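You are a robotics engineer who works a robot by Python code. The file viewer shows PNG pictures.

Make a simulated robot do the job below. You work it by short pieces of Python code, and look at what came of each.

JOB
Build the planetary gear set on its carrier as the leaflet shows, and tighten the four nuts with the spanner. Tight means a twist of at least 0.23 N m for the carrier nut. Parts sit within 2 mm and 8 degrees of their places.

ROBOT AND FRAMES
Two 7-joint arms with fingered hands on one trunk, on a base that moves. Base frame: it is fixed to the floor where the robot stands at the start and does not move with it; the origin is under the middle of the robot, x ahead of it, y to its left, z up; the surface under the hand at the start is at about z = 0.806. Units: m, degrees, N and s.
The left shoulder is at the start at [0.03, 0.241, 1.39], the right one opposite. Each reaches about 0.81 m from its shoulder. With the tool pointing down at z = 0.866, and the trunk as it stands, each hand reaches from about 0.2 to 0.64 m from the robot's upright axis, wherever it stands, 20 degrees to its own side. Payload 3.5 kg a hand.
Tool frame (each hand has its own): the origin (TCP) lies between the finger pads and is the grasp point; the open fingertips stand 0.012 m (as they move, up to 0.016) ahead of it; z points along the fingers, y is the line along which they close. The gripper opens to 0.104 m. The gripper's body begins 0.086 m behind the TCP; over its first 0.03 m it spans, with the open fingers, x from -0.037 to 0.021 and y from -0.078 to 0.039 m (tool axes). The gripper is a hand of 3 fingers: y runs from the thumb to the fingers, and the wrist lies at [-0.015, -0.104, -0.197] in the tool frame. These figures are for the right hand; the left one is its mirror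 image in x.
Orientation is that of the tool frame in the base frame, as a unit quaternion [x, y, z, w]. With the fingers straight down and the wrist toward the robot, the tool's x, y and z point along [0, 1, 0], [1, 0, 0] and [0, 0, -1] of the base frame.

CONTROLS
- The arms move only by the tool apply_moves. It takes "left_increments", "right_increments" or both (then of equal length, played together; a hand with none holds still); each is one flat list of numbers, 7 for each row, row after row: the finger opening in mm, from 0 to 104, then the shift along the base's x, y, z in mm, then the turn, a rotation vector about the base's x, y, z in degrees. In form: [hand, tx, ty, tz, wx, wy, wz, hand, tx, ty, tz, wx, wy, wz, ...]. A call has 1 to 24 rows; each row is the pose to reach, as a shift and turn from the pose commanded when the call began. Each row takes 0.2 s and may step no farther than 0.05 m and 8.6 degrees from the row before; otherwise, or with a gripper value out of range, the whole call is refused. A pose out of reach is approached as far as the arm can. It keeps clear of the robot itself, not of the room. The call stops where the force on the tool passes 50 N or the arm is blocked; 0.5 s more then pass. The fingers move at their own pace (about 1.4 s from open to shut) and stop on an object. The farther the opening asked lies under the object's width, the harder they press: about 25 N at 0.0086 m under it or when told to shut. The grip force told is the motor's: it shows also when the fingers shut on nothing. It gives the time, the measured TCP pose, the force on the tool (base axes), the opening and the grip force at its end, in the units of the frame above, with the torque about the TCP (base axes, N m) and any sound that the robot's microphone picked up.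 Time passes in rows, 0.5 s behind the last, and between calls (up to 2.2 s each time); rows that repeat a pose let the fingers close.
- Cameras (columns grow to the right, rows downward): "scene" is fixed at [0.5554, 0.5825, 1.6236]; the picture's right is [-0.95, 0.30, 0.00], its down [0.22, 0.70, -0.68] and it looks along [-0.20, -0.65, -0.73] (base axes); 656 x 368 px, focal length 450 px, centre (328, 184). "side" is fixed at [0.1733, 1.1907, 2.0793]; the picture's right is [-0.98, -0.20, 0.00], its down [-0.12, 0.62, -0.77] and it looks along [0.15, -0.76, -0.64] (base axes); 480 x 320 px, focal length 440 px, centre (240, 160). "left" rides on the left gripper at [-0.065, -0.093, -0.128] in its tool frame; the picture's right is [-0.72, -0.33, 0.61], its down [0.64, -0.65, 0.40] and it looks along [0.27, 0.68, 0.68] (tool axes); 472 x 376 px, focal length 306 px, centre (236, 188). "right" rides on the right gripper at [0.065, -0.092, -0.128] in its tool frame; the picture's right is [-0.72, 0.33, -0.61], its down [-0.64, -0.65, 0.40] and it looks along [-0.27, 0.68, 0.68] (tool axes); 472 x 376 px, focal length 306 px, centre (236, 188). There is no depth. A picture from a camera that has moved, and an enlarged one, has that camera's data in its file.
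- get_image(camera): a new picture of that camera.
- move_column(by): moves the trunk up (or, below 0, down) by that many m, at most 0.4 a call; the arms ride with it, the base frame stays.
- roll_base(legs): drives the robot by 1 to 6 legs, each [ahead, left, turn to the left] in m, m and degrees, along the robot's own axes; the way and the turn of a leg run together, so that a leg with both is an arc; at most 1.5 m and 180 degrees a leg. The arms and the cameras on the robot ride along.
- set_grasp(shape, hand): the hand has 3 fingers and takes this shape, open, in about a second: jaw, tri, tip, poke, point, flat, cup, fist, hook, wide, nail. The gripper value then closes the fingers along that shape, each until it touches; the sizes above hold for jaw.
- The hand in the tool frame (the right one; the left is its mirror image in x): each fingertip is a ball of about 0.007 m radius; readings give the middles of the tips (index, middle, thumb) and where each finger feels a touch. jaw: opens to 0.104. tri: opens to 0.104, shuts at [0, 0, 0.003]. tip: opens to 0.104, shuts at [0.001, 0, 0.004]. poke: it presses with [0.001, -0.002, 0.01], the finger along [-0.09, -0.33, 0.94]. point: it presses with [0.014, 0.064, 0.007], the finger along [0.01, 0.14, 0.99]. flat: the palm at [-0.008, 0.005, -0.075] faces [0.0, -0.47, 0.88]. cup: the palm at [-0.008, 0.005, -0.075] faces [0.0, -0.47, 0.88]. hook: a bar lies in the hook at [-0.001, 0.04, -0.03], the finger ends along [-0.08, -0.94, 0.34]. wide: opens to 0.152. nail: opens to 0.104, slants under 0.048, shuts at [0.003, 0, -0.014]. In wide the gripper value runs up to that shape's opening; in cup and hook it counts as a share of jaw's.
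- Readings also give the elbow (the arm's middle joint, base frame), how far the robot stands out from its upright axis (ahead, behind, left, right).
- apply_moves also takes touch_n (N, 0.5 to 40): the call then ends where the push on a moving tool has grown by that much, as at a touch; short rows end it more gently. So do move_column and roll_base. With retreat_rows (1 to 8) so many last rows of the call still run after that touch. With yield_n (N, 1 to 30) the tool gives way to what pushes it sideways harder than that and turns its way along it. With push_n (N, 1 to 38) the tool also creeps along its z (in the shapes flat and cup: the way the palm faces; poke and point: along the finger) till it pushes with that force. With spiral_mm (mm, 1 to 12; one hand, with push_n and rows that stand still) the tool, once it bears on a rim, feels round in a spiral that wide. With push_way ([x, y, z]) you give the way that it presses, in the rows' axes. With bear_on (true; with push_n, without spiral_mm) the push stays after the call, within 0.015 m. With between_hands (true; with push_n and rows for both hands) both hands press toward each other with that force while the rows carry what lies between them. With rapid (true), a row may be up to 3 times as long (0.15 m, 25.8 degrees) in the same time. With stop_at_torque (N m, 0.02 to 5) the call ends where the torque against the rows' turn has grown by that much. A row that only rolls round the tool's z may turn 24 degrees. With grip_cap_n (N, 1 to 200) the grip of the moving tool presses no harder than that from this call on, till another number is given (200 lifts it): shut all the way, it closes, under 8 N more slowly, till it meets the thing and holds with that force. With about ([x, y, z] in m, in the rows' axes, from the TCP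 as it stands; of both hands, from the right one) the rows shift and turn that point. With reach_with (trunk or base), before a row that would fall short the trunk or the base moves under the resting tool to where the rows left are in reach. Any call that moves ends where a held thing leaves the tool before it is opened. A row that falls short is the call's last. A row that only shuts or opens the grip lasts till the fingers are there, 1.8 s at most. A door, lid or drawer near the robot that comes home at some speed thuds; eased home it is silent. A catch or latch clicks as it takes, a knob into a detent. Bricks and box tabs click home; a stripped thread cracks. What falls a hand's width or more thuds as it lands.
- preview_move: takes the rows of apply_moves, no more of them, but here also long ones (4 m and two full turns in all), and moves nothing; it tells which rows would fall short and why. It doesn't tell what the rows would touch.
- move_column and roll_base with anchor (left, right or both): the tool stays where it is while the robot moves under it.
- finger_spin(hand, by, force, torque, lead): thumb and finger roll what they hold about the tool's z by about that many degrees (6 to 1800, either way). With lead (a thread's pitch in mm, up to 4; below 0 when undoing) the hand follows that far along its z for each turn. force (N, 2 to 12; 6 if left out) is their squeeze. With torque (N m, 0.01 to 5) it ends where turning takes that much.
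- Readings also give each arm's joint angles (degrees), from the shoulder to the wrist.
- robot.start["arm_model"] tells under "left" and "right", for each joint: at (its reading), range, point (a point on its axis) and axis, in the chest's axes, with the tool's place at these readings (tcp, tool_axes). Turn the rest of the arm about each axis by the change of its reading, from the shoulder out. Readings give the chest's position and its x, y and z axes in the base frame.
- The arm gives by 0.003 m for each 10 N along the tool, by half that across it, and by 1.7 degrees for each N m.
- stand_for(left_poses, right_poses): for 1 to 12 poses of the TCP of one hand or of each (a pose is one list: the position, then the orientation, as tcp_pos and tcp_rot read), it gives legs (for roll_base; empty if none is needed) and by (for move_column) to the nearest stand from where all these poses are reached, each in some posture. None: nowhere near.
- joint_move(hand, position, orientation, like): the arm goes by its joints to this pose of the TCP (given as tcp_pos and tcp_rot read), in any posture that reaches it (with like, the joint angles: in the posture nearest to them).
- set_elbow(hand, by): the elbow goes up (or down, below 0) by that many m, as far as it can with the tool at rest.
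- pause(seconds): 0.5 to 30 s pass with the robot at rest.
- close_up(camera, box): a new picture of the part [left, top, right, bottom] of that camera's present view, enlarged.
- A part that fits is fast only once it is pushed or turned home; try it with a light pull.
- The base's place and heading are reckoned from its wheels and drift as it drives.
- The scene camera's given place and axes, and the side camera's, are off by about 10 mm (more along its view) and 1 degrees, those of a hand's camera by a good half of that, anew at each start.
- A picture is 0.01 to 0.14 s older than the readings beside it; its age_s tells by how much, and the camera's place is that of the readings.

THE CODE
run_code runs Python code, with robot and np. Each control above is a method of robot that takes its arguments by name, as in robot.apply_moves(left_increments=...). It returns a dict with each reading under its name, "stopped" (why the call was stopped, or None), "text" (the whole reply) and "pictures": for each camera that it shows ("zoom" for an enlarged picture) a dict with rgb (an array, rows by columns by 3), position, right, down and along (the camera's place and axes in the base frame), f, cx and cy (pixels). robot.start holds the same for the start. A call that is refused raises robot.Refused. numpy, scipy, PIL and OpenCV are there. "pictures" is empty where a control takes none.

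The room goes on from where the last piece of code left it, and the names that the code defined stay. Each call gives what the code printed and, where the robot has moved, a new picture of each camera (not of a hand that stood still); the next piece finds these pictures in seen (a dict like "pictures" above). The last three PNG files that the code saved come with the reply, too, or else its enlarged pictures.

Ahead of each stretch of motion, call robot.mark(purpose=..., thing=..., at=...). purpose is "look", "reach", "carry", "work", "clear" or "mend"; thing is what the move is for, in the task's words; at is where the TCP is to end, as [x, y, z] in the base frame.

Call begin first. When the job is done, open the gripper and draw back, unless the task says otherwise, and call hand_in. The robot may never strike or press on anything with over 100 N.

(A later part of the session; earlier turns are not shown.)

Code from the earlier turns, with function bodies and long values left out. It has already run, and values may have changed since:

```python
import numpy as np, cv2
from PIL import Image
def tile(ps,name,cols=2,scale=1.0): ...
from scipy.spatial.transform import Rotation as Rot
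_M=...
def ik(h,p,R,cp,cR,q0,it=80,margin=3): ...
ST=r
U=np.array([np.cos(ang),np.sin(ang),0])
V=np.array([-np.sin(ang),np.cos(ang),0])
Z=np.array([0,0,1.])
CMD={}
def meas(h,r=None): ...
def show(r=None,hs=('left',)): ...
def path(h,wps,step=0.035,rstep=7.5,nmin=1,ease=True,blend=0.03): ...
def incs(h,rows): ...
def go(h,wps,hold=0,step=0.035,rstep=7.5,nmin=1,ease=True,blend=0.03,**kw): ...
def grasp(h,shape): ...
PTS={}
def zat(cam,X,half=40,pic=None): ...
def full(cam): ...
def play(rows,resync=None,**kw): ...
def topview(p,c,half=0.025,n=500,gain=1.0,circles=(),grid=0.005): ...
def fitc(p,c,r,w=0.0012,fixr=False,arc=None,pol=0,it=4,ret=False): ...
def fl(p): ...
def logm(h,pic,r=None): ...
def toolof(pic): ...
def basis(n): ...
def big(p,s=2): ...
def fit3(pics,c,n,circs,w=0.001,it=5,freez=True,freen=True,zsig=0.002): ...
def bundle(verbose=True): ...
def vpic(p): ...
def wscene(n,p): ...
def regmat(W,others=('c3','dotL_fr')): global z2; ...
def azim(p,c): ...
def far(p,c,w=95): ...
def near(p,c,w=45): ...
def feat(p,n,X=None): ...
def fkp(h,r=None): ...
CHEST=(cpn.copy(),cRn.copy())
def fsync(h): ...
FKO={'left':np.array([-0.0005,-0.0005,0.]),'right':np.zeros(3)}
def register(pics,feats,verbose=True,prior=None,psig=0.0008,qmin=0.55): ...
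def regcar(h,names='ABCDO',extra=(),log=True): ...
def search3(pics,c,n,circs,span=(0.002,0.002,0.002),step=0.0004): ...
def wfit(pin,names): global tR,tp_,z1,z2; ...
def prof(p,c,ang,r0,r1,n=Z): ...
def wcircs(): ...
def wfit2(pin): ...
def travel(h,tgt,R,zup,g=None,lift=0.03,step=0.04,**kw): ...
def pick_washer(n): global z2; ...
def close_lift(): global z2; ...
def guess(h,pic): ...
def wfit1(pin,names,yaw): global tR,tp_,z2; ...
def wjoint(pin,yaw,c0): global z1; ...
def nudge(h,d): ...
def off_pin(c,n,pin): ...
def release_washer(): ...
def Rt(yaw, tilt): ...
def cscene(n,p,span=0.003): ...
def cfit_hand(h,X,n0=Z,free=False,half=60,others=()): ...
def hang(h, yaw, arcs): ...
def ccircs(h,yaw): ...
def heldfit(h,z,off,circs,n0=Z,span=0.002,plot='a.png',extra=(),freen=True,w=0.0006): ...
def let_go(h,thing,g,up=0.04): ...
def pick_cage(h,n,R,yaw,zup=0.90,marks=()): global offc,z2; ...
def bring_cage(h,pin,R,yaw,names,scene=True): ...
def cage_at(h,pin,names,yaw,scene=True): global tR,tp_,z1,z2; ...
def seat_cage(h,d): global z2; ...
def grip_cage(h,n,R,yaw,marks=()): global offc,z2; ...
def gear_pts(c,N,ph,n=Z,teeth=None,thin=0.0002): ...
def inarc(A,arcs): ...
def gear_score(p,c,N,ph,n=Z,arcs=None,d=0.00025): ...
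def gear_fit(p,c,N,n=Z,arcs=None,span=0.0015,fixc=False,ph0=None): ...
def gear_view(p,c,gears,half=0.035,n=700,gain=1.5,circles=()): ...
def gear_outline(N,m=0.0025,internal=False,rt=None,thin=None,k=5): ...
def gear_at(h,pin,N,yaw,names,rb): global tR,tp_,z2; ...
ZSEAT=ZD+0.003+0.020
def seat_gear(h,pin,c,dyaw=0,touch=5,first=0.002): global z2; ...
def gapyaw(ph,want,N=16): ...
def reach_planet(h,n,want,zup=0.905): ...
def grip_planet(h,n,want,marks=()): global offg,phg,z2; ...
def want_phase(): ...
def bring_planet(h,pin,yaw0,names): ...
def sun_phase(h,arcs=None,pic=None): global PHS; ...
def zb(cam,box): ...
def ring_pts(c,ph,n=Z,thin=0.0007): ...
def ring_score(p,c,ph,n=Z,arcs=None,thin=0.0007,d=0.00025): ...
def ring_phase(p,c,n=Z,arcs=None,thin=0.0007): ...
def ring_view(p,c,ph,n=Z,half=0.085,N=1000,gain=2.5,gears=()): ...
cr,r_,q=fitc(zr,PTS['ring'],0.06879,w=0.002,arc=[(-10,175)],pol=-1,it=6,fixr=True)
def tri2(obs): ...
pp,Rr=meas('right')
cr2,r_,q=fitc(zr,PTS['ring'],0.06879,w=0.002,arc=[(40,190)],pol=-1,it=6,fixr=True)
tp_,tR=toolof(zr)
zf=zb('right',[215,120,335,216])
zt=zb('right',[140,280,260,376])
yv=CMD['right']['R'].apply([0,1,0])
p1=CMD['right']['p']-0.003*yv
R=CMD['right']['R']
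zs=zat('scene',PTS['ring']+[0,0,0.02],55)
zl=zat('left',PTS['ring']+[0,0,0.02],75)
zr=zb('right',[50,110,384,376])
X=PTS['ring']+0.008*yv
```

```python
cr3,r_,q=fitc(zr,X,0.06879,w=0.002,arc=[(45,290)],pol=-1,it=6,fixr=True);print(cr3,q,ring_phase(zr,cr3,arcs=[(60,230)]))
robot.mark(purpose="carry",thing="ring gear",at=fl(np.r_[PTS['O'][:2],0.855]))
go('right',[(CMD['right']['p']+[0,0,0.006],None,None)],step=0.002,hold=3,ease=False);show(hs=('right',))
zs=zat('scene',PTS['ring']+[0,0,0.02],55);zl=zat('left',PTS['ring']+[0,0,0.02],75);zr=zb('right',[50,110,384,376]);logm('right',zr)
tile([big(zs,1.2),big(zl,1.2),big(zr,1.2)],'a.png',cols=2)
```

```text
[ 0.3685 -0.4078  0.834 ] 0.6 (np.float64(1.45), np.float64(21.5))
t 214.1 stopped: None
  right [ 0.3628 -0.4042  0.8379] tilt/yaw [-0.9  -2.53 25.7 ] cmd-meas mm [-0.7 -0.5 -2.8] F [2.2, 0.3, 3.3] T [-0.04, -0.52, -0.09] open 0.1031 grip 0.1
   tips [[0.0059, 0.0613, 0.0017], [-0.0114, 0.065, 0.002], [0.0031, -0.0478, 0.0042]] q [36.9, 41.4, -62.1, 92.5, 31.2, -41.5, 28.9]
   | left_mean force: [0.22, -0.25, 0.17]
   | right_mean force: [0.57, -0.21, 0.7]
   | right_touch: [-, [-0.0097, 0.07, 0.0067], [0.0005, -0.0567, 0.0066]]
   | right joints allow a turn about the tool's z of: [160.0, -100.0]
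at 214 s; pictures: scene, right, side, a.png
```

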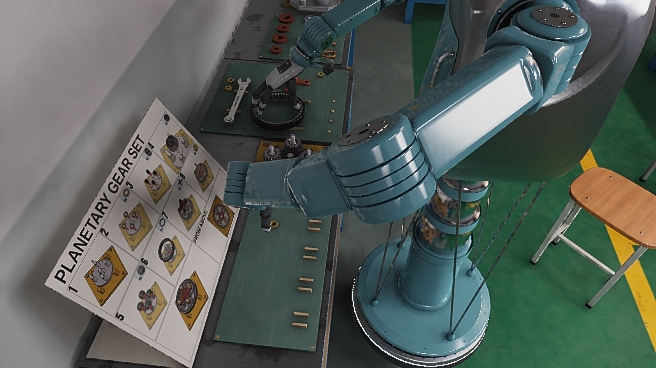

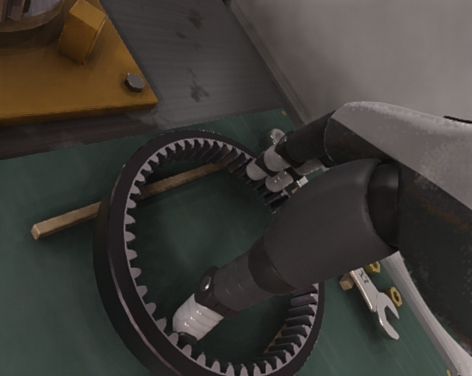

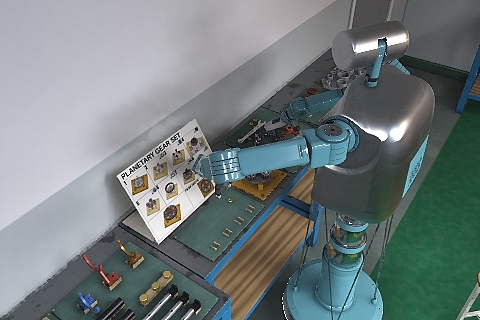

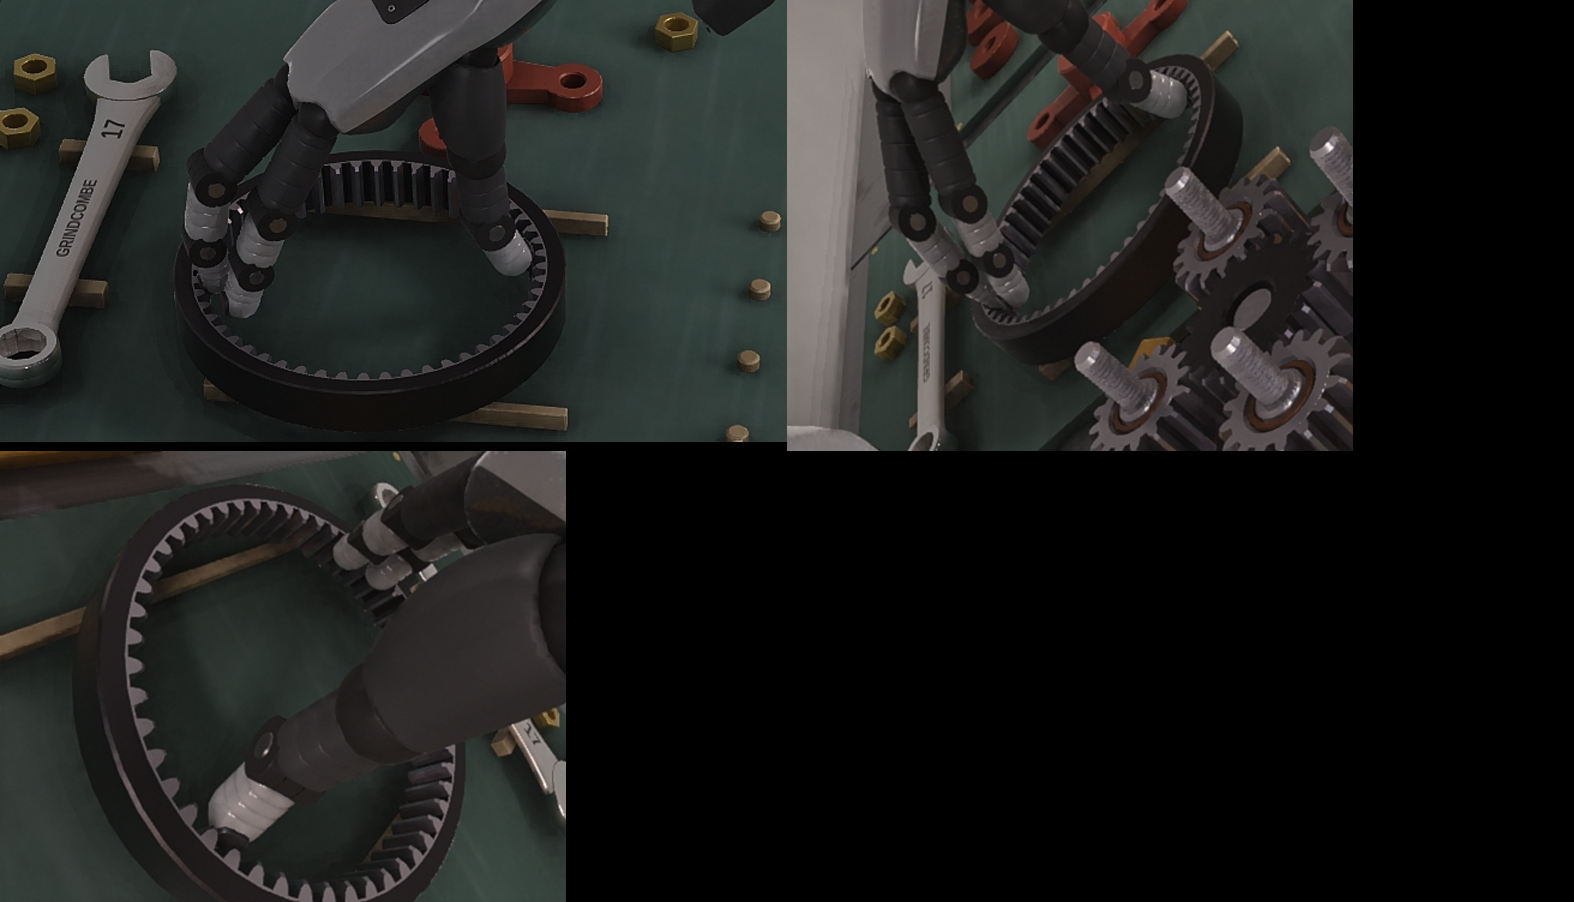

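```python
robot.mark(purpose="mend",thing="ring gear",at=fl(CMD['right']['p']+[0,0,0.025]))
p1=CMD['right']['p'].copy();R=CMD['right']['R']
play({'right':[(p1+[0,0,0.001],R,90),(p1+[0,0,0.004],R,75),(p1+[0,0,0.012],R,70),(p1+[0,0,0.02],R,70),(p1+[0,0,0.025],R,70)]});show(hs=('right',))
zr=zb('right',[50,110,384,376]);logm('right',zr);zs=zat('scene',PTS['ring'],48)
cr3,r_,q=fitc(zr,cr3,0.06879,w=0.003,arc=[(45,200)],pol=-1,it=7,fixr=True);print(cr3,q,ring_phase(zr,cr3,arcs=[(60,200)]))
cs,r_,q=fitc(zs,cr3,0.06879,w=0.002,pol=-1,it=7,fixr=True);print(cs,q,ring_phase(zs,cs))
def az(a): return np.cos(np.radians(a))*U+np.sin(np.radians(a))*V
def ringposes(cen,rot=0,aL=137,aR=-38,yL=None,yR=-33,tL=10,tR_=-6):
    out={}
    for h,a,y,t,d in(('left',aL,aL-180 if yL is None else yL,tL,0.0062),('right',aR,yR,tR_,0.0072)):
        R=Rt(y+rot,t);out[h]=(np.array(cen)+0.0695*az(a+rot)-[0,0,d]-R.apply([0,-0.001,0.003]),R)
    return out
top=np.r_[PTS['O'][:2],ZSEAT]
for h in('left','right'):
    P=[ringposes(c_)[h] for c_ in(cs+[0,0,0.03],cs,cs+[0,0,0.075],(cs+top)/2*[1,1,0]+[0,0,0.909],top+[0,0,0.05],top+[0,0,0.022],top)]
    print(h,robot.preview_move(**{h+'_increments':incs(h,[(p,R,35) for p,R in P])})['text'])
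```

```text
t 215.6 stopped: None
  right [ 0.3622 -0.4046  0.861 ] tilt/yaw [-0.64 -1.58 25.69] cmd-meas mm [-0.1 -0.1 -0.9] F [-0.7, 0.2, -0.5] T [-0.01, -0.02, 0.03] open 0.0682 grip 0.0
   tips [[0.0063, 0.0407, 0.0036], [-0.0109, 0.0419, 0.0032], [0.0004, -0.04, 0.003]] q [38.7, 43.1, -61.6, 96.4, 33.7, -45.8, 28.8]
   | right joints allow a turn about the tool's z of: [170.0, -110.0]
[ 0.3706 -0.4089  0.834 ] 0.54 (np.float64(1.7), np.float64(21.0))
[ 0.37   -0.4093  0.834 ] 0.59 (np.float64(1.55), np.float64(14.9))
left every row is in reach
left fingertips at the last pose, as now bent (base frame): [[0.371, -0.163, 0.859], [0.386, -0.157, 0.859], [0.352, -0.097, 0.847]]
right every row is in reach
right fingertips at the last pose, as now bent (base frame): [[0.453, -0.285, 0.847], [0.439, -0.294, 0.848], [0.404, -0.221, 0.856]]
at 216 s; pictures: scene, right, side, 610_zoom.png, 611_zoom.png
```

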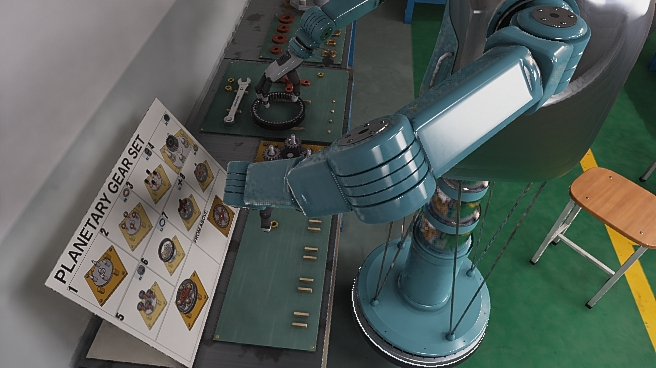

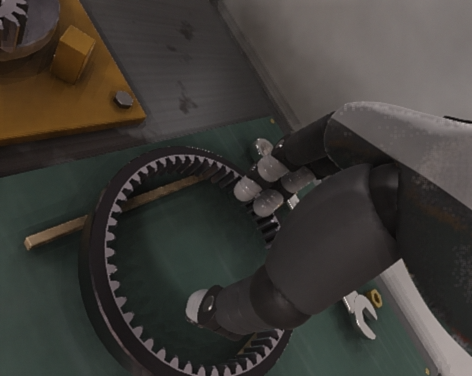

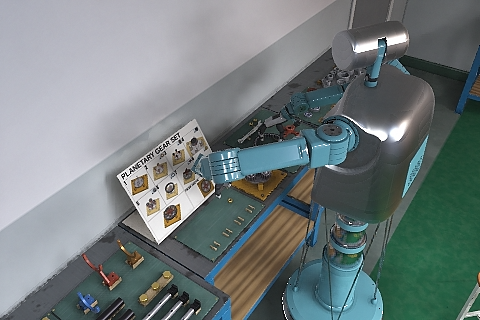

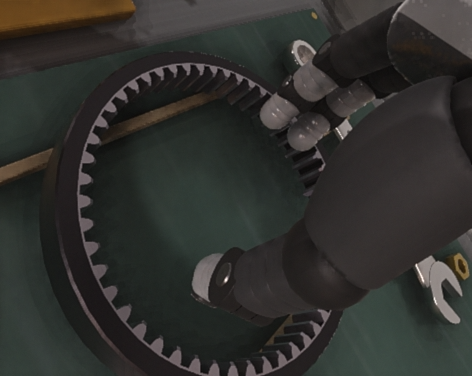

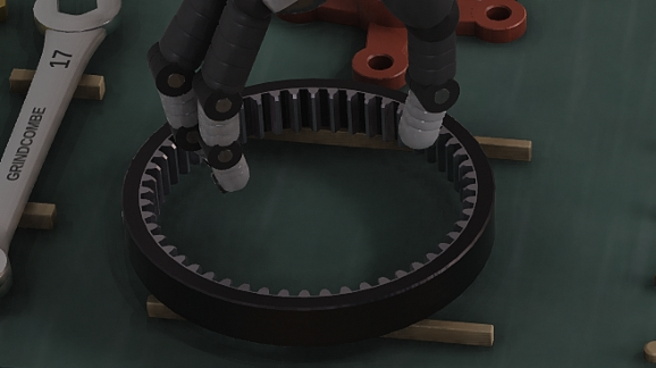

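```python
print(_M['right']['rng'].T)
for aR,yR,t in((-38.5,-36,-6),(-45.4,-40,-6),(-45.4,-45,-6),(-45.4,-52,-6),(-45.4,-60,-6)):
    P=[ringposes(c_,aL=134.6,aR=aR,yR=yR,tR_=t)['right'] for c_ in(cs+[0,0,0.03],cs,cs+[0,0,0.075],(cs+top)/2*[1,1,0]+[0,0,0.909],top+[0,0,0.05],top+[0,0,0.022],top)]
    print(aR,yR,t,robot.preview_move(right_increments=incs('right',[(p,R,35) for p,R in P]))['text'].split('right fingertips')[0])
    for p,R in P[-3::2]:
        q,e,_=ik('right',p,R.as_matrix(),CHEST[0],CHEST[1],ST['right_joint angles']);print('   ',q.round(0),round(e,4))
for p,R in [ringposes(c_,aL=134.6)['left'] for c_ in(cs,top+[0,0,0.05],top)]:
    q,e,_=ik('left',p,R.as_matrix(),CHEST[0],CHEST[1],ST['left_joint angles']);print('  L ',q.round(0),round(e,4))
print(_M['left']['rng'].T)
```

```text
[[ -66.  -23. -147.    2. -164. -115. -172.]
 [ 170.  147.  147.  144.  164.  115.  172.]]
-38.5 -36 -6 every row is in reach

    [ 57.   5. -78.  79.  23. -99. 104.] 0.0
    [ 47.   1. -69.  71.   9. -93.  96.] 0.0
-45.4 -40 -6 every row is in reach

    [  55.    5.  -75.   80.   20. -102.  105.] 0.0
    [ 45.   1. -66.  72.   7. -96.  98.] 0.0
-45.4 -45 -6 every row is in reach

    [  54.    3.  -72.   78.   18. -104.  107.] 0.0
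    [ 45.  -1. -65.  70.   6. -98. 102.] 0.0
-45.4 -52 -6 every row is in reach

    [  52.    0.  -69.   75.   15. -108.  110.] 0.0
    [  46.   -3.  -64.   66.    6. -100.  107.] 0.0
-45.4 -60 -6 every row is in reach

    [  51.   -3.  -65.   71.   13. -110.  114.] 0.0
    [  47.   -5.  -64.   62.    8. -102.  114.] 0.0
  L  [ 45.   1. -80.  69.  14. -39.  38.] 0.0
  L  [ 44.  46. -80. 120.  18. -45.  42.] 0.0
  L  [ 39.  43. -81. 112.  13. -38.  42.] 0.0
[[ -66.  -23. -147.    2. -164. -115. -172.]
 [ 170.  147.  147.  144.  164.  115.  172.]]
at 216 s; pictures: scene, side
```

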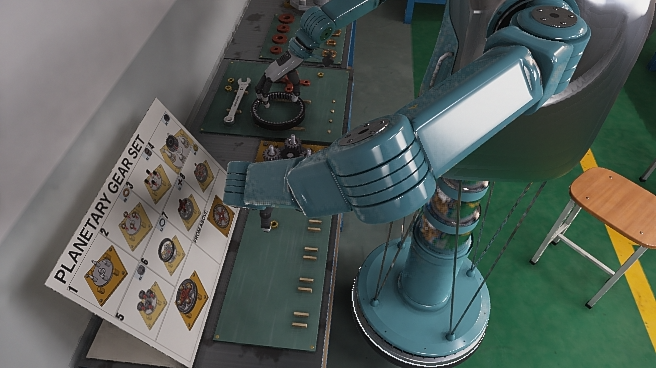

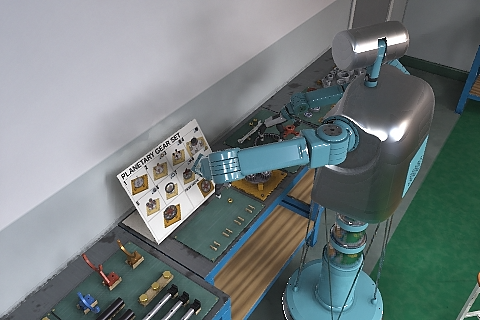

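```python
PTS['ring']=np.array([0.3701,-0.4092,0.834]);PHR=1.6;rot0=PHR+0.385
RP=dict(aL=134.6,aR=-45.4,yR=-43,tR_=-6,tL=10)
G=ringposes(PTS['ring'],rot0,**RP)
robot.mark(purpose="reach",thing="ring gear",at=fl(G['right'][0]))
grasp('right','tri')
rr=path('right',[(G['right'][0]+[0,0,0.024],G['right'][1],38)],step=0.03)
pL=CMD['left']['p'];tl=G['left'][0]
rl=path('left',[(np.r_[(pL+(tl-pL)*0.2)[:2],0.915],None,None),(np.r_[(pL+(tl-pL)*0.88)[:2],0.915],G['left'][1],38),(tl+[0,0,0.05],G['left'][1],38),(tl+[0,0,0.024],G['left'][1],38)],step=0.035,blend=0.025)
print(len(rr),len(rl))
n=len(rl);rr2=rr+[rr[-1]]*(n-len(rr))
t=robot.preview_move(left_increments=incs('left',rl),right_increments=incs('right',rr2))['text'];print(t)
if 'every row' in t:
    play({'left':rl,'right':rr});show(hs=('left','right'))
```

```text
11 14
every row is in reach
left fingertips at the last pose, as now bent (base frame): [[0.349, -0.38, 0.857], [0.364, -0.374, 0.858], [0.331, -0.314, 0.846]]
right fingertips at the last pose, as now bent (base frame): [[0.429, -0.52, 0.844], [0.414, -0.531, 0.844], [0.372, -0.42, 0.859]]
t 219.8 stopped: None
  left [ 0.3442 -0.3456  0.855 ] tilt/yaw [ -3.96  -9.16 -43.32] cmd-meas mm [-0.7  0.1 -0.1] F [0.0, 0.0, -0.1] T [0.0, 0.01, 0.04] open 0.0381 grip 0.0
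   tips [[-0.0088, 0.026, 0.004], [0.0079, 0.0261, 0.0047], [0.0008, -0.0273, 0.0025]] q [76.4, -5.1, -124.6, 74.7, 15.7, -35.2, 93.2]
  right [ 0.3973 -0.4746  0.8539] tilt/yaw [  2.25   5.33 -40.65] cmd-meas mm [ 0.2  0.1 -0.2] F [0.1, 1.0, -0.1] T [-0.01, -0.01, 0.0] open 0.0369 grip 0.0
   tips [[0.0087, 0.026, 0.0041], [-0.0084, 0.0258, 0.0034], [-0.0014, -0.027, 0.0034]] q [41.4, 21.9, -48.0, 74.9, 10.3, -82.1, 77.6]
   | left joints allow a turn about the tool's z of: [80.0, -70.0]
   | right joints allow a turn about the tool's z of: [50.0, -110.0]
at 220 s; pictures: scene, right, left, side
```

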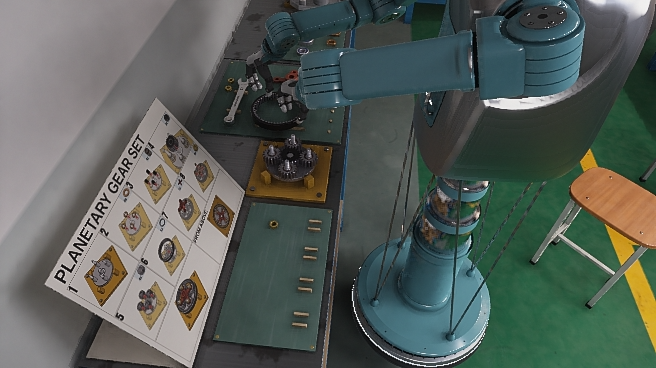

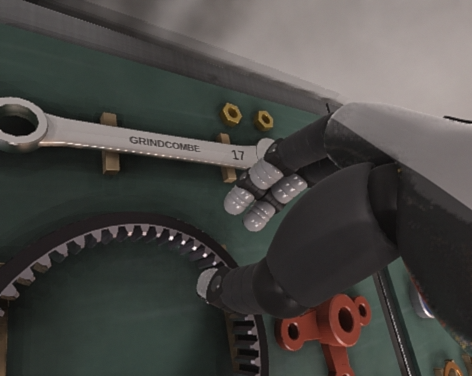

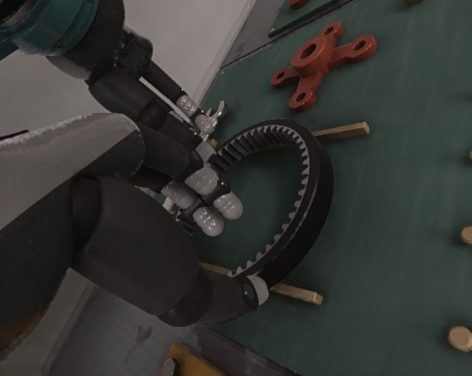

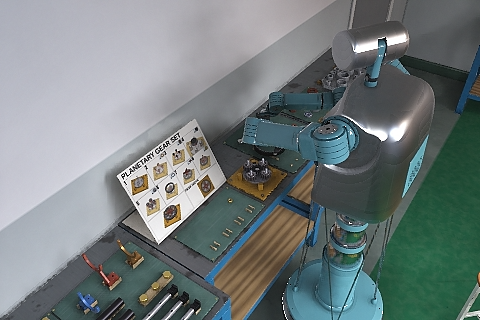

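```python
zc=zat('scene',np.r_[PTS['O'][:2],ZSEAT],32);gs=[]
for n in 'ABCD':
    X=np.r_[PTS[n][:2],ZSEAT];cc,pp_,s=gear_fit(zc,X,16,span=0.001);print(n,((cc-X)*1e3).round(1),round(pp_,2),s);gs.append((cc,16,pp_))
Image.fromarray(gear_view(zc,top,gs,half=0.08,n=900,gain=2.5)).save('a.png')
SP2=dict(full=full('right'),a=zb('right',[0,60,140,172]),b=zb('right',[80,85,200,181]),c=zb('right',[185,85,295,173]),spid=zb('right',[262,280,382,376]));logm('right',SP2['full'])
SPL=dict(spid=zb('left',[255,10,390,118]),full=full('left'));logm('left',SPL['full'])
zr=zb('right',[0,170,280,376+17]) if False else zb('right',[0,153,280,376]);zl=zb('left',[150,105,400,304]);logm('right',zr);logm('left',zl)
for h,z,arc in(('right',zr,[(-25,70)]),('left',zl,[(150,290)])):
    c_,r_,q=fitc(z,PTS['ring'],0.06879,w=0.002,arc=arc,pol=-1,it=7,fixr=True);print(h,c_-PTS['ring'],q,ring_phase(z,c_,arcs=arc),'pic tcp-cmd',toolof(z)[0]-CMD[h]['p'],'fk-cmd',fkp(h)+FKO[h]-CMD[h]['p'])
tile([ring_view(zr,PTS['ring'],PHR,N=700),ring_view(zl,PTS['ring'],PHR,N=700)],'b.png')
```

```text
A [0.2 0.6 0. ] 9.94 19.8
B [0.7 0.1 0. ] 9.66 20.8
C [ 0.7 -0.4  0. ] 11.24 16.9
D [ 0.  -0.7  0. ] 9.04 15.6
right [-0.0003  0.0007  0.    ] 0.75 (np.float64(1.6), np.float64(22.3)) pic tcp-cmd [0.0001 0.0009 0.0001] fk-cmd [-0.0003  0.0009  0.0003]
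left [0.     0.0004 0.    ] 0.55 (np.float64(1.6), np.float64(19.7)) pic tcp-cmd [ 0.0004 -0.0003 -0.    ] fk-cmd [-0.0006 -0.0002 -0.0001]
at 220 s; pictures: a.png, b.png
```

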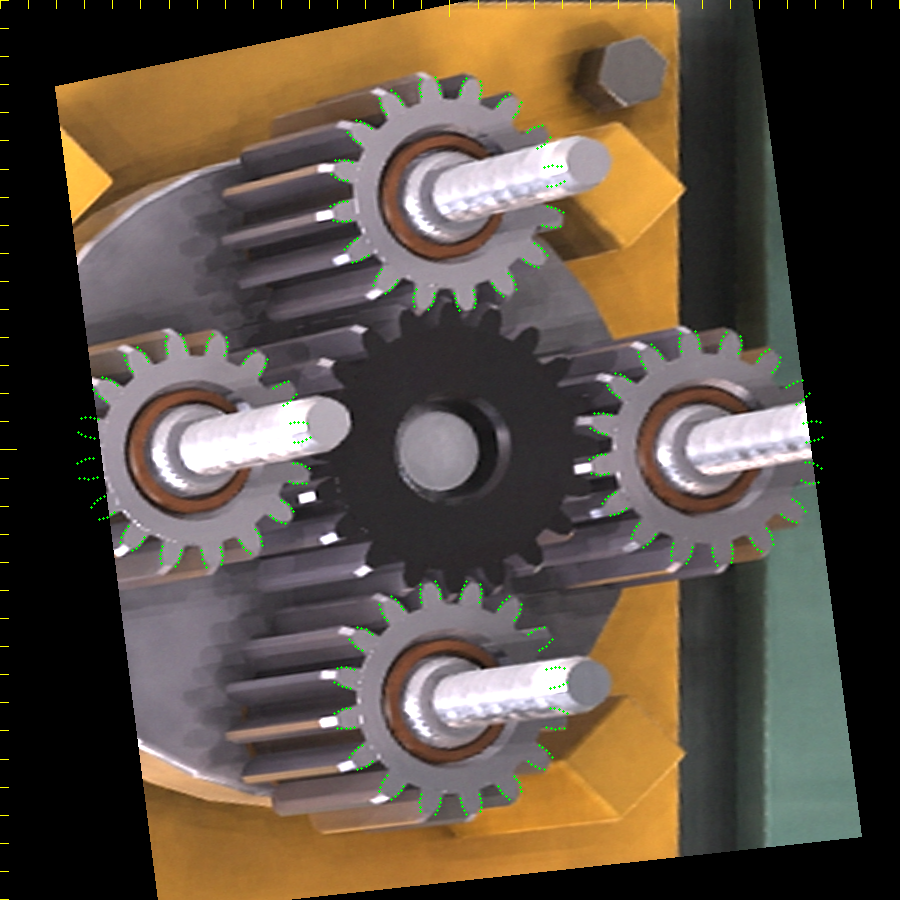

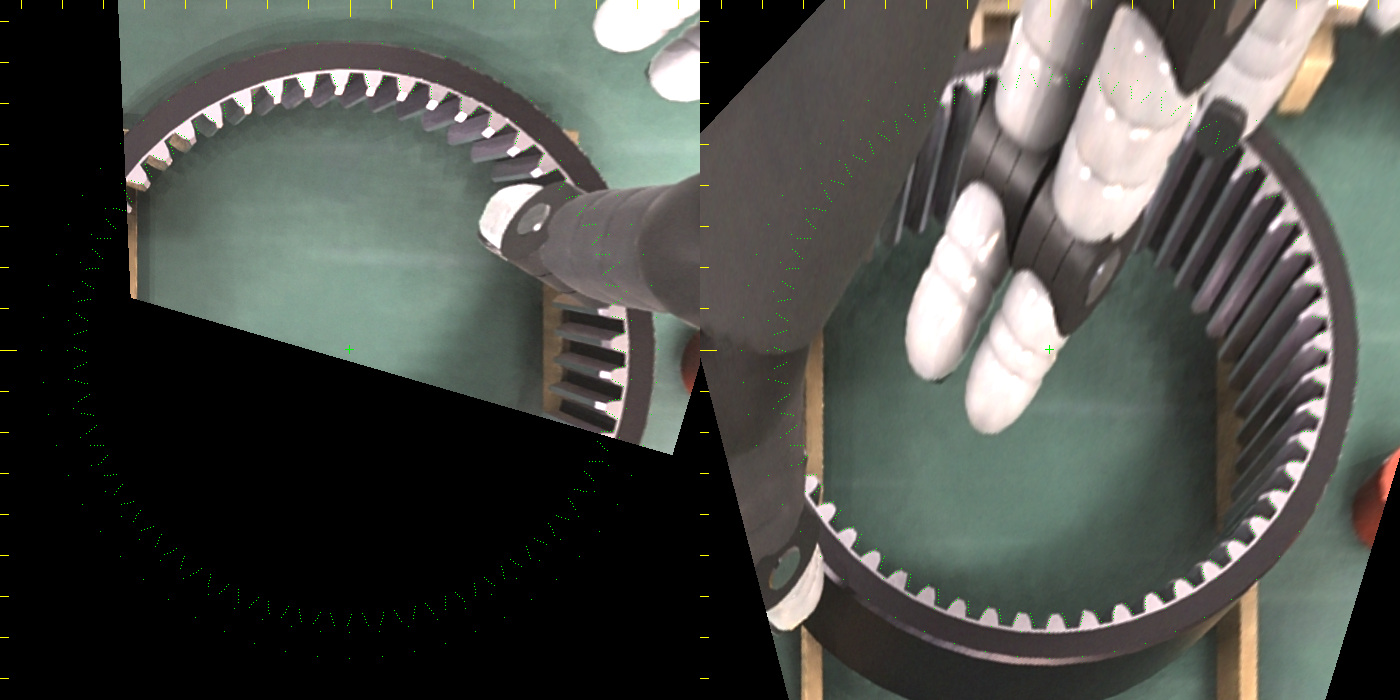

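```python
rows={h:path(h,[(G[h][0]+[0,0,0.008],G[h][1],32),(G[h][0],G[h][1],30)],step=0.008) for h in G}
play(rows);show(hs=('left','right'))
if not ST['stopped']:
    play({h:[(CMD[h]['p'],CMD[h]['R'],0)] for h in G},grip_cap_n=20);show(hs=('left','right'))
zs=zat('scene',PTS['ring']+[0,0,0.01],55);zr=full('right');zl=full('left')
tile([big(zr,1.4),big(zl,1.4),big(zs,1.0)],'a.png',cols=2)
```

```text
t 221.1 stopped: None
  left [ 0.3436 -0.3456  0.8319] tilt/yaw [ -4.12  -9.19 -43.31] cmd-meas mm [-0.1  0.1 -1. ] F [-0.1, 1.1, -0.5] T [0.0, -0.02, 0.03] open 0.0308 grip 0.0
   tips [[-0.009, 0.0224, 0.0048], [0.0079, 0.0218, 0.0038], [0.0009, -0.0229, 0.003]] q [67.9, -3.3, -117.2, 69.6, 13.3, -34.3, 83.6]
  right [ 0.3973 -0.4751  0.8297] tilt/yaw [  2.25   5.33 -40.65] cmd-meas mm [ 0.2  0.6 -0. ] F [-1.0, 0.9, -0.2] T [-0.02, 0.0, 0.0] open 0.0313 grip 0.0
   tips [[0.008, 0.022, 0.0043], [-0.0077, 0.0232, 0.0045], [0.0001, -0.0236, 0.0028]] q [40.8, 20.3, -48.7, 69.8, 9.0, -77.6, 78.1]
   | left joints allow a turn about the tool's z of: [70.0, -60.0]
   | right joints allow a turn about the tool's z of: [50.0, -110.0]
t 223.0 stopped: None
  left [ 0.3443 -0.344   0.8311] tilt/yaw [ -4.11  -9.19 -43.42] cmd-meas mm [-0.8 -1.5 -0.2] F [-1.9, 1.9, -0.7] T [0.02, 0.01, 0.0] open 0.0088 grip 19.8
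   tips [[-0.0081, 0.0072, 0.003], [0.0076, 0.0086, 0.0031], [0.0014, -0.0115, 0.0028]] q [67.9, -3.3, -117.3, 69.6, 13.3, -34.2, 83.6]
  right [ 0.3972 -0.4755  0.8294] tilt/yaw [  2.25   5.33 -40.65] cmd-meas mm [0.3 1.  0.3] F [0.6, -1.0, 0.0] T [-0.09, -0.03, -0.06] open 0.0071 grip 20.1
   tips [[0.0077, 0.009, 0.0036], [-0.007, 0.008, 0.0043], [0.0007, -0.0125, 0.0029]] q [40.8, 20.3, -48.7, 69.8, 8.9, -77.6, 78.2]
   | left_mean force: [-0.44, -0.06, 0.0]
   | left_touch: [[-0.0062, 0.0052, 0.0023], [0.0084, 0.0062, 0.0022], [0.0003, -0.0077, 0.003]]
   | right_mean force: [0.12, -0.01, -0.04]
   | right_touch: [[0.0076, 0.0041, 0.004], [-0.0061, 0.0037, 0.0042], [-0.0001, -0.0091, 0.0018]]
   | left joints allow a turn about the tool's z of: [70.0, -60.0]
   | right joints allow a turn about the tool's z of: [50.0, -110.0]
at 223 s; pictures: scene, right, left, side, a.png
```

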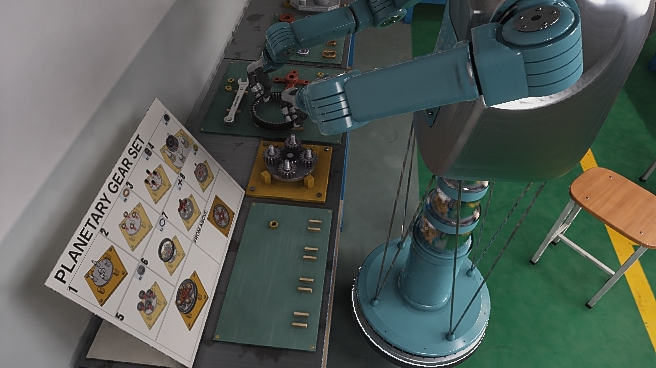

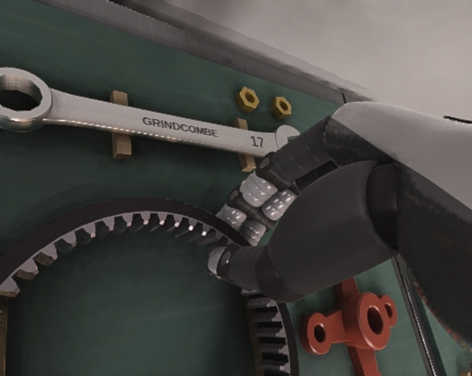

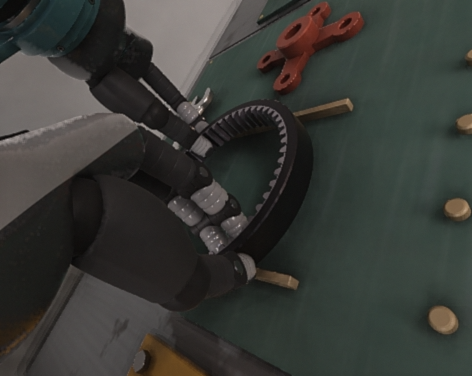

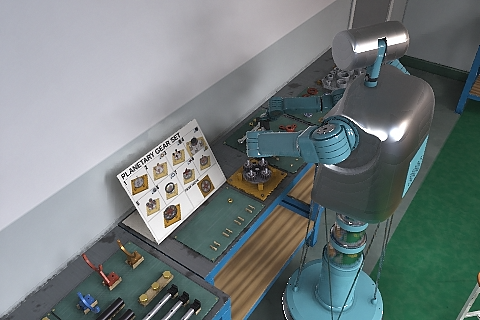

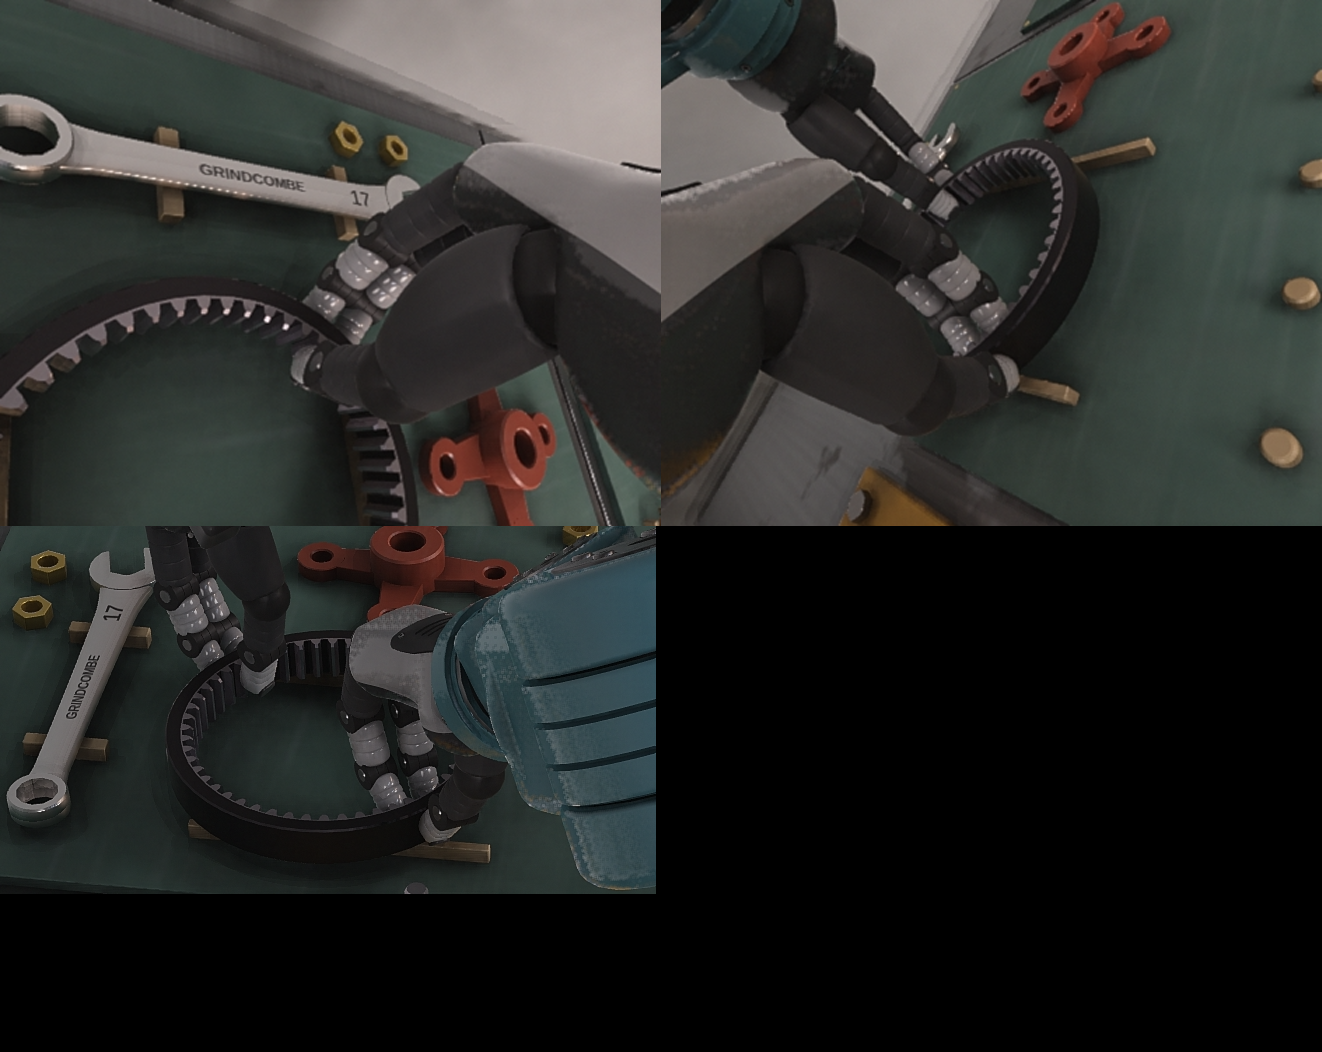

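```python
def ringpics():
    zr=zb('right',[0,133,305,376]);zl=zb('left',[130,85,380,284]);logm('right',zr);logm('left',zl);return zr,zl
ARC={'right':[(-28,66),(-112,-70)],'left':[(160,290)]}
def ring_in(h,z,c0,n0=Z,w=0.0015):
    c_,n_,q=fit3([z],c0,n0,[(0.06879,0,ARC[h],-1)],w=w,it=7,zsig=0.02);ph_,s=ring_phase(z,c_,n_,arcs=ARC[h]);p,R=toolof(z)
    print(h,'c',c_,'tilt u,v deg',np.degrees([n_@U,n_@V]).round(2),'q',q,'phase',ph_,s,'in tool',R.inv().apply(c_-p));return c_,n_,ph_
zr,zl=ringpics();a=ring_in('right',zr,PTS['ring']);b=ring_in('left',zl,PTS['ring'])
RC=dict(c=PTS['ring'].copy(),R=Rot.identity())   # commanded ring frame
def ring_rows(wps,**kw):
    CMD['ring']=dict(p=RC['c'],R=RC['R'],g=0.)
    rows=path('ring',wps,**kw);out={}
    for h in('left','right'):
        o=RC['R'].inv().apply(CMD[h]['p']-RC['c']);Rr=RC['R'].inv()*CMD[h]['R']
        out[h]=[(p+R.apply(o),R*Rr,CMD[h]['g']) for p,R,g in rows]
    return rows,out
def ring_go(wps,hold=0,step=0.02,rstep=3,blend=0.015,nmin=1,**kw):
    rows,out=ring_rows(wps,step=step,rstep=rstep,blend=blend,nmin=nmin)
    r=play({h:v+[v[-1]]*hold for h,v in out.items()},**kw);RC.update(c=rows[-1][0],R=rows[-1][1]);show(hs=('left','right'));return r
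robot.mark(purpose="carry",thing="ring gear",at=fl(ringposes(top,**RP)['right'][0]))
ring_go([(RC['c']+[0,0,0.014],None,None)],step=0.005,hold=2)
zr,zl=ringpics();a=ring_in('right',zr,RC['c']-[0,0,0.001],w=0.003);b=ring_in('left',zl,RC['c']-[0,0,0.001],w=0.003)
zs=zat('scene',PTS['ring']+[0,0,0.01],55);tile([big(zr,1.4),big(zl,1.4),big(zs,1.0)],'a.png',cols=2)
```

```text
right c [ 0.3689 -0.4102  0.8322] tilt u,v deg [0.2  0.75] q 0.67 phase 1.15 20.2 in tool [ 0.0033 -0.0712  0.0035]
left c [ 0.3702 -0.4094  0.8334] tilt u,v deg [-0.58 -0.04] q 0.48 phase 1.35 17.6 in tool [0.0011 0.0689 0.0083]
t 224.8 stopped: None
  left [ 0.3449 -0.3466  0.8437] tilt/yaw [ -4.11  -9.19 -43.42] cmd-meas mm [-1.4  1.1  1.2] F [-2.1, 2.1, -2.6] T [0.05, 0.05, -0.11] open 0.006 grip 19.9
   tips [[-0.0081, 0.0064, 0.0029], [0.0098, 0.0085, 0.0045], [0.001, -0.0132, 0.0016]] q [67.5, -1.6, -113.6, 72.3, 15.0, -36.2, 78.8]
  right [ 0.3982 -0.4757  0.8426] tilt/yaw [  2.28   5.17 -40.54] cmd-meas mm [-0.7  1.2  1.1] F [1.3, -2.3, -4.3] T [-0.07, -0.04, 0.05] open 0.0071 grip 19.8
   tips [[0.0077, 0.009, 0.0036], [-0.0095, 0.0076, 0.0026], [-0.0002, -0.0106, 0.0018]] q [40.9, 21.2, -48.2, 72.5, 9.4, -79.8, 77.7]
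   | left_mean force: [-1.06, 1.71, -3.45]
   | left_touch: [[-0.0072, 0.0052, 0.0017], [0.0124, 0.0057, 0.0045], [0.0014, -0.008, 0.0026]]
   | right_mean force: [0.99, -1.82, -4.38]
   | right_touch: [[0.0078, 0.0037, 0.0039], [-0.0094, 0.003, 0.0043], [0.001, -0.0094, 0.0017]]
   | left joints allow a turn about the tool's z of: [70.0, -60.0]
   | right joints allow a turn about the tool's z of: [50.0, -110.0]
right c [ 0.3707 -0.4098  0.8456] tilt u,v deg [-0.25  1.11] q 0.65 phase 0.7 21.1 in tool [ 0.0045 -0.0719  0.0036]
left c [ 0.375  -0.4181  0.84  ] tilt u,v deg [-0.09  1.73] q 0.52 phase 1.0 9.1 in tool [0.0016 0.0764 0.0169]
at 225 s; pictures: scene, right, left, side, a.png
```

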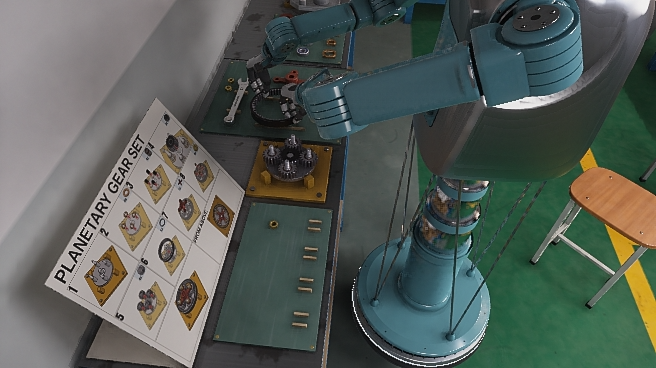

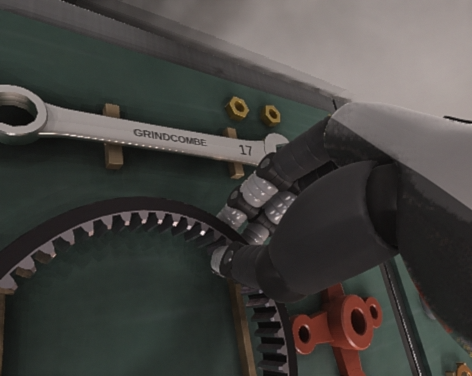

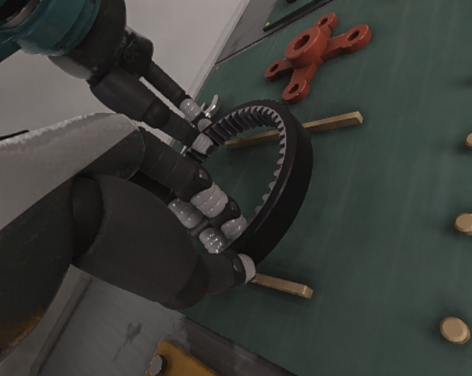

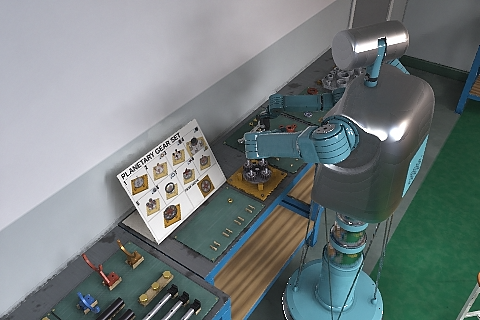

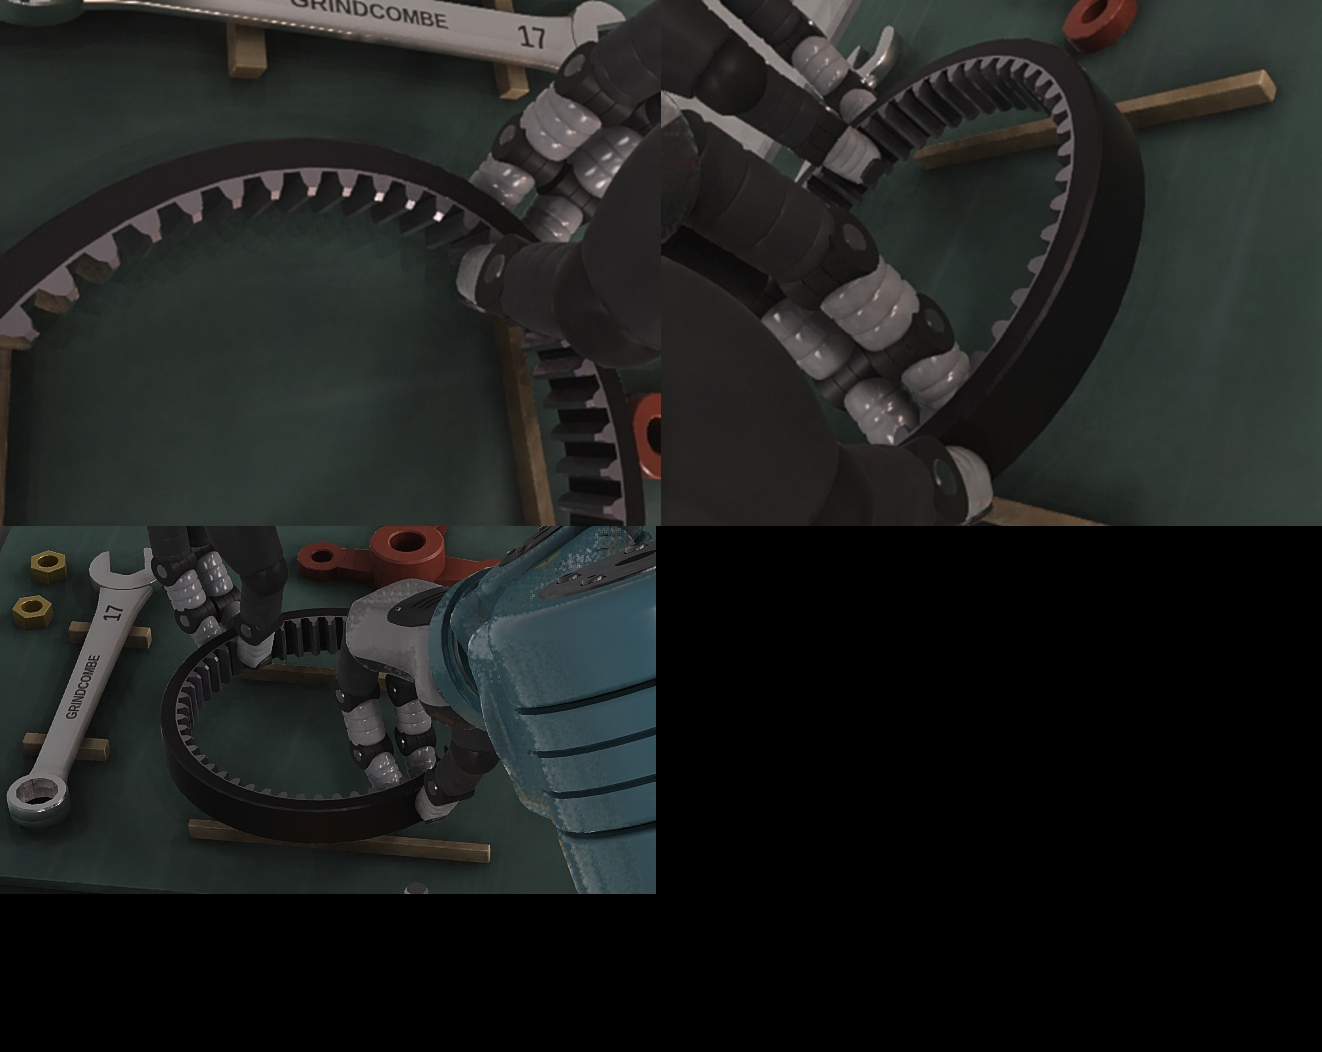

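```python
Rz=lambda d:Rot.from_euler('z',d,degrees=True)
c0=RC['c'].copy();w=[(np.r_[c0[:2],0.895],None,None),(np.r_[(c0+(top-c0)*0.25)[:2],0.914],Rz(-0.3),None),(np.r_[top[:2],0.914],Rz(-1.2),None),(np.r_[top[:2],0.886],Rz(-1.2),None)]
rows,out=ring_rows(w,step=0.02,rstep=3,blend=0.012);print(len(rows))
t=robot.preview_move(**{h+'_increments':incs(h,v[:24]) for h,v in out.items()})['text'];print(t)
if 'every row' in t:
    ring_go(w,step=0.02,blend=0.012)
    zr,zl=ringpics();zs=zat('scene',top,45);tile([big(zr,1.4),big(zl,1.4),big(zs,1.0)],'a.png',cols=2)
```

```text
17
every row is in reach
left fingertips at the last pose, as now bent (base frame): [[0.362, -0.137, 0.881], [0.38, -0.133, 0.881], [0.363, -0.116, 0.879]]
right fingertips at the last pose, as now bent (base frame): [[0.429, -0.262, 0.878], [0.412, -0.268, 0.878], [0.414, -0.247, 0.881]]
t 228.7 stopped: None
  left [ 0.3687 -0.1269  0.8829] tilt/yaw [ -3.88  -9.19 -44.27] cmd-meas mm [-1.8 -0.6  0. ] F [-1.7, 3.4, -4.2] T [0.04, 0.02, -0.08] open 0.0066 grip 20.0
   tips [[-0.0082, 0.0052, 0.0029], [0.0083, 0.0084, 0.0023], [-0.0005, -0.0131, 0.0033]] q [71.8, 41.2, -116.9, 117.3, -0.4, -40.0, 79.5]
  right [ 0.4199 -0.2569  0.8823] tilt/yaw [  2.49   4.99 -41.95] cmd-meas mm [-1.7 -0.7 -0.6] F [1.6, -2.7, -4.7] T [-0.09, -0.05, 0.06] open 0.007 grip 19.7
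   tips [[0.0077, 0.0079, 0.0031], [-0.0105, 0.0075, 0.0032], [-0.001, -0.0097, 0.0019]] q [41.7, -1.5, -57.9, 76.0, -0.8, -101.5, 93.3]
   | left_touch: [[-0.0071, 0.0052, 0.0016], [0.0099, 0.0056, 0.0032], [0.0004, -0.0078, 0.0024]]
   | right_touch: [[0.0085, 0.0038, 0.0039], [-0.009, 0.0029, 0.0043], [0.0002, -0.0086, 0.0017]]
   | left joints allow a turn about the tool's z of: [100.0, -80.0]
   | right joints allow a turn about the tool's z of: [50.0, -160.0]
at 229 s; pictures: scene, right, left, side, a.png
```

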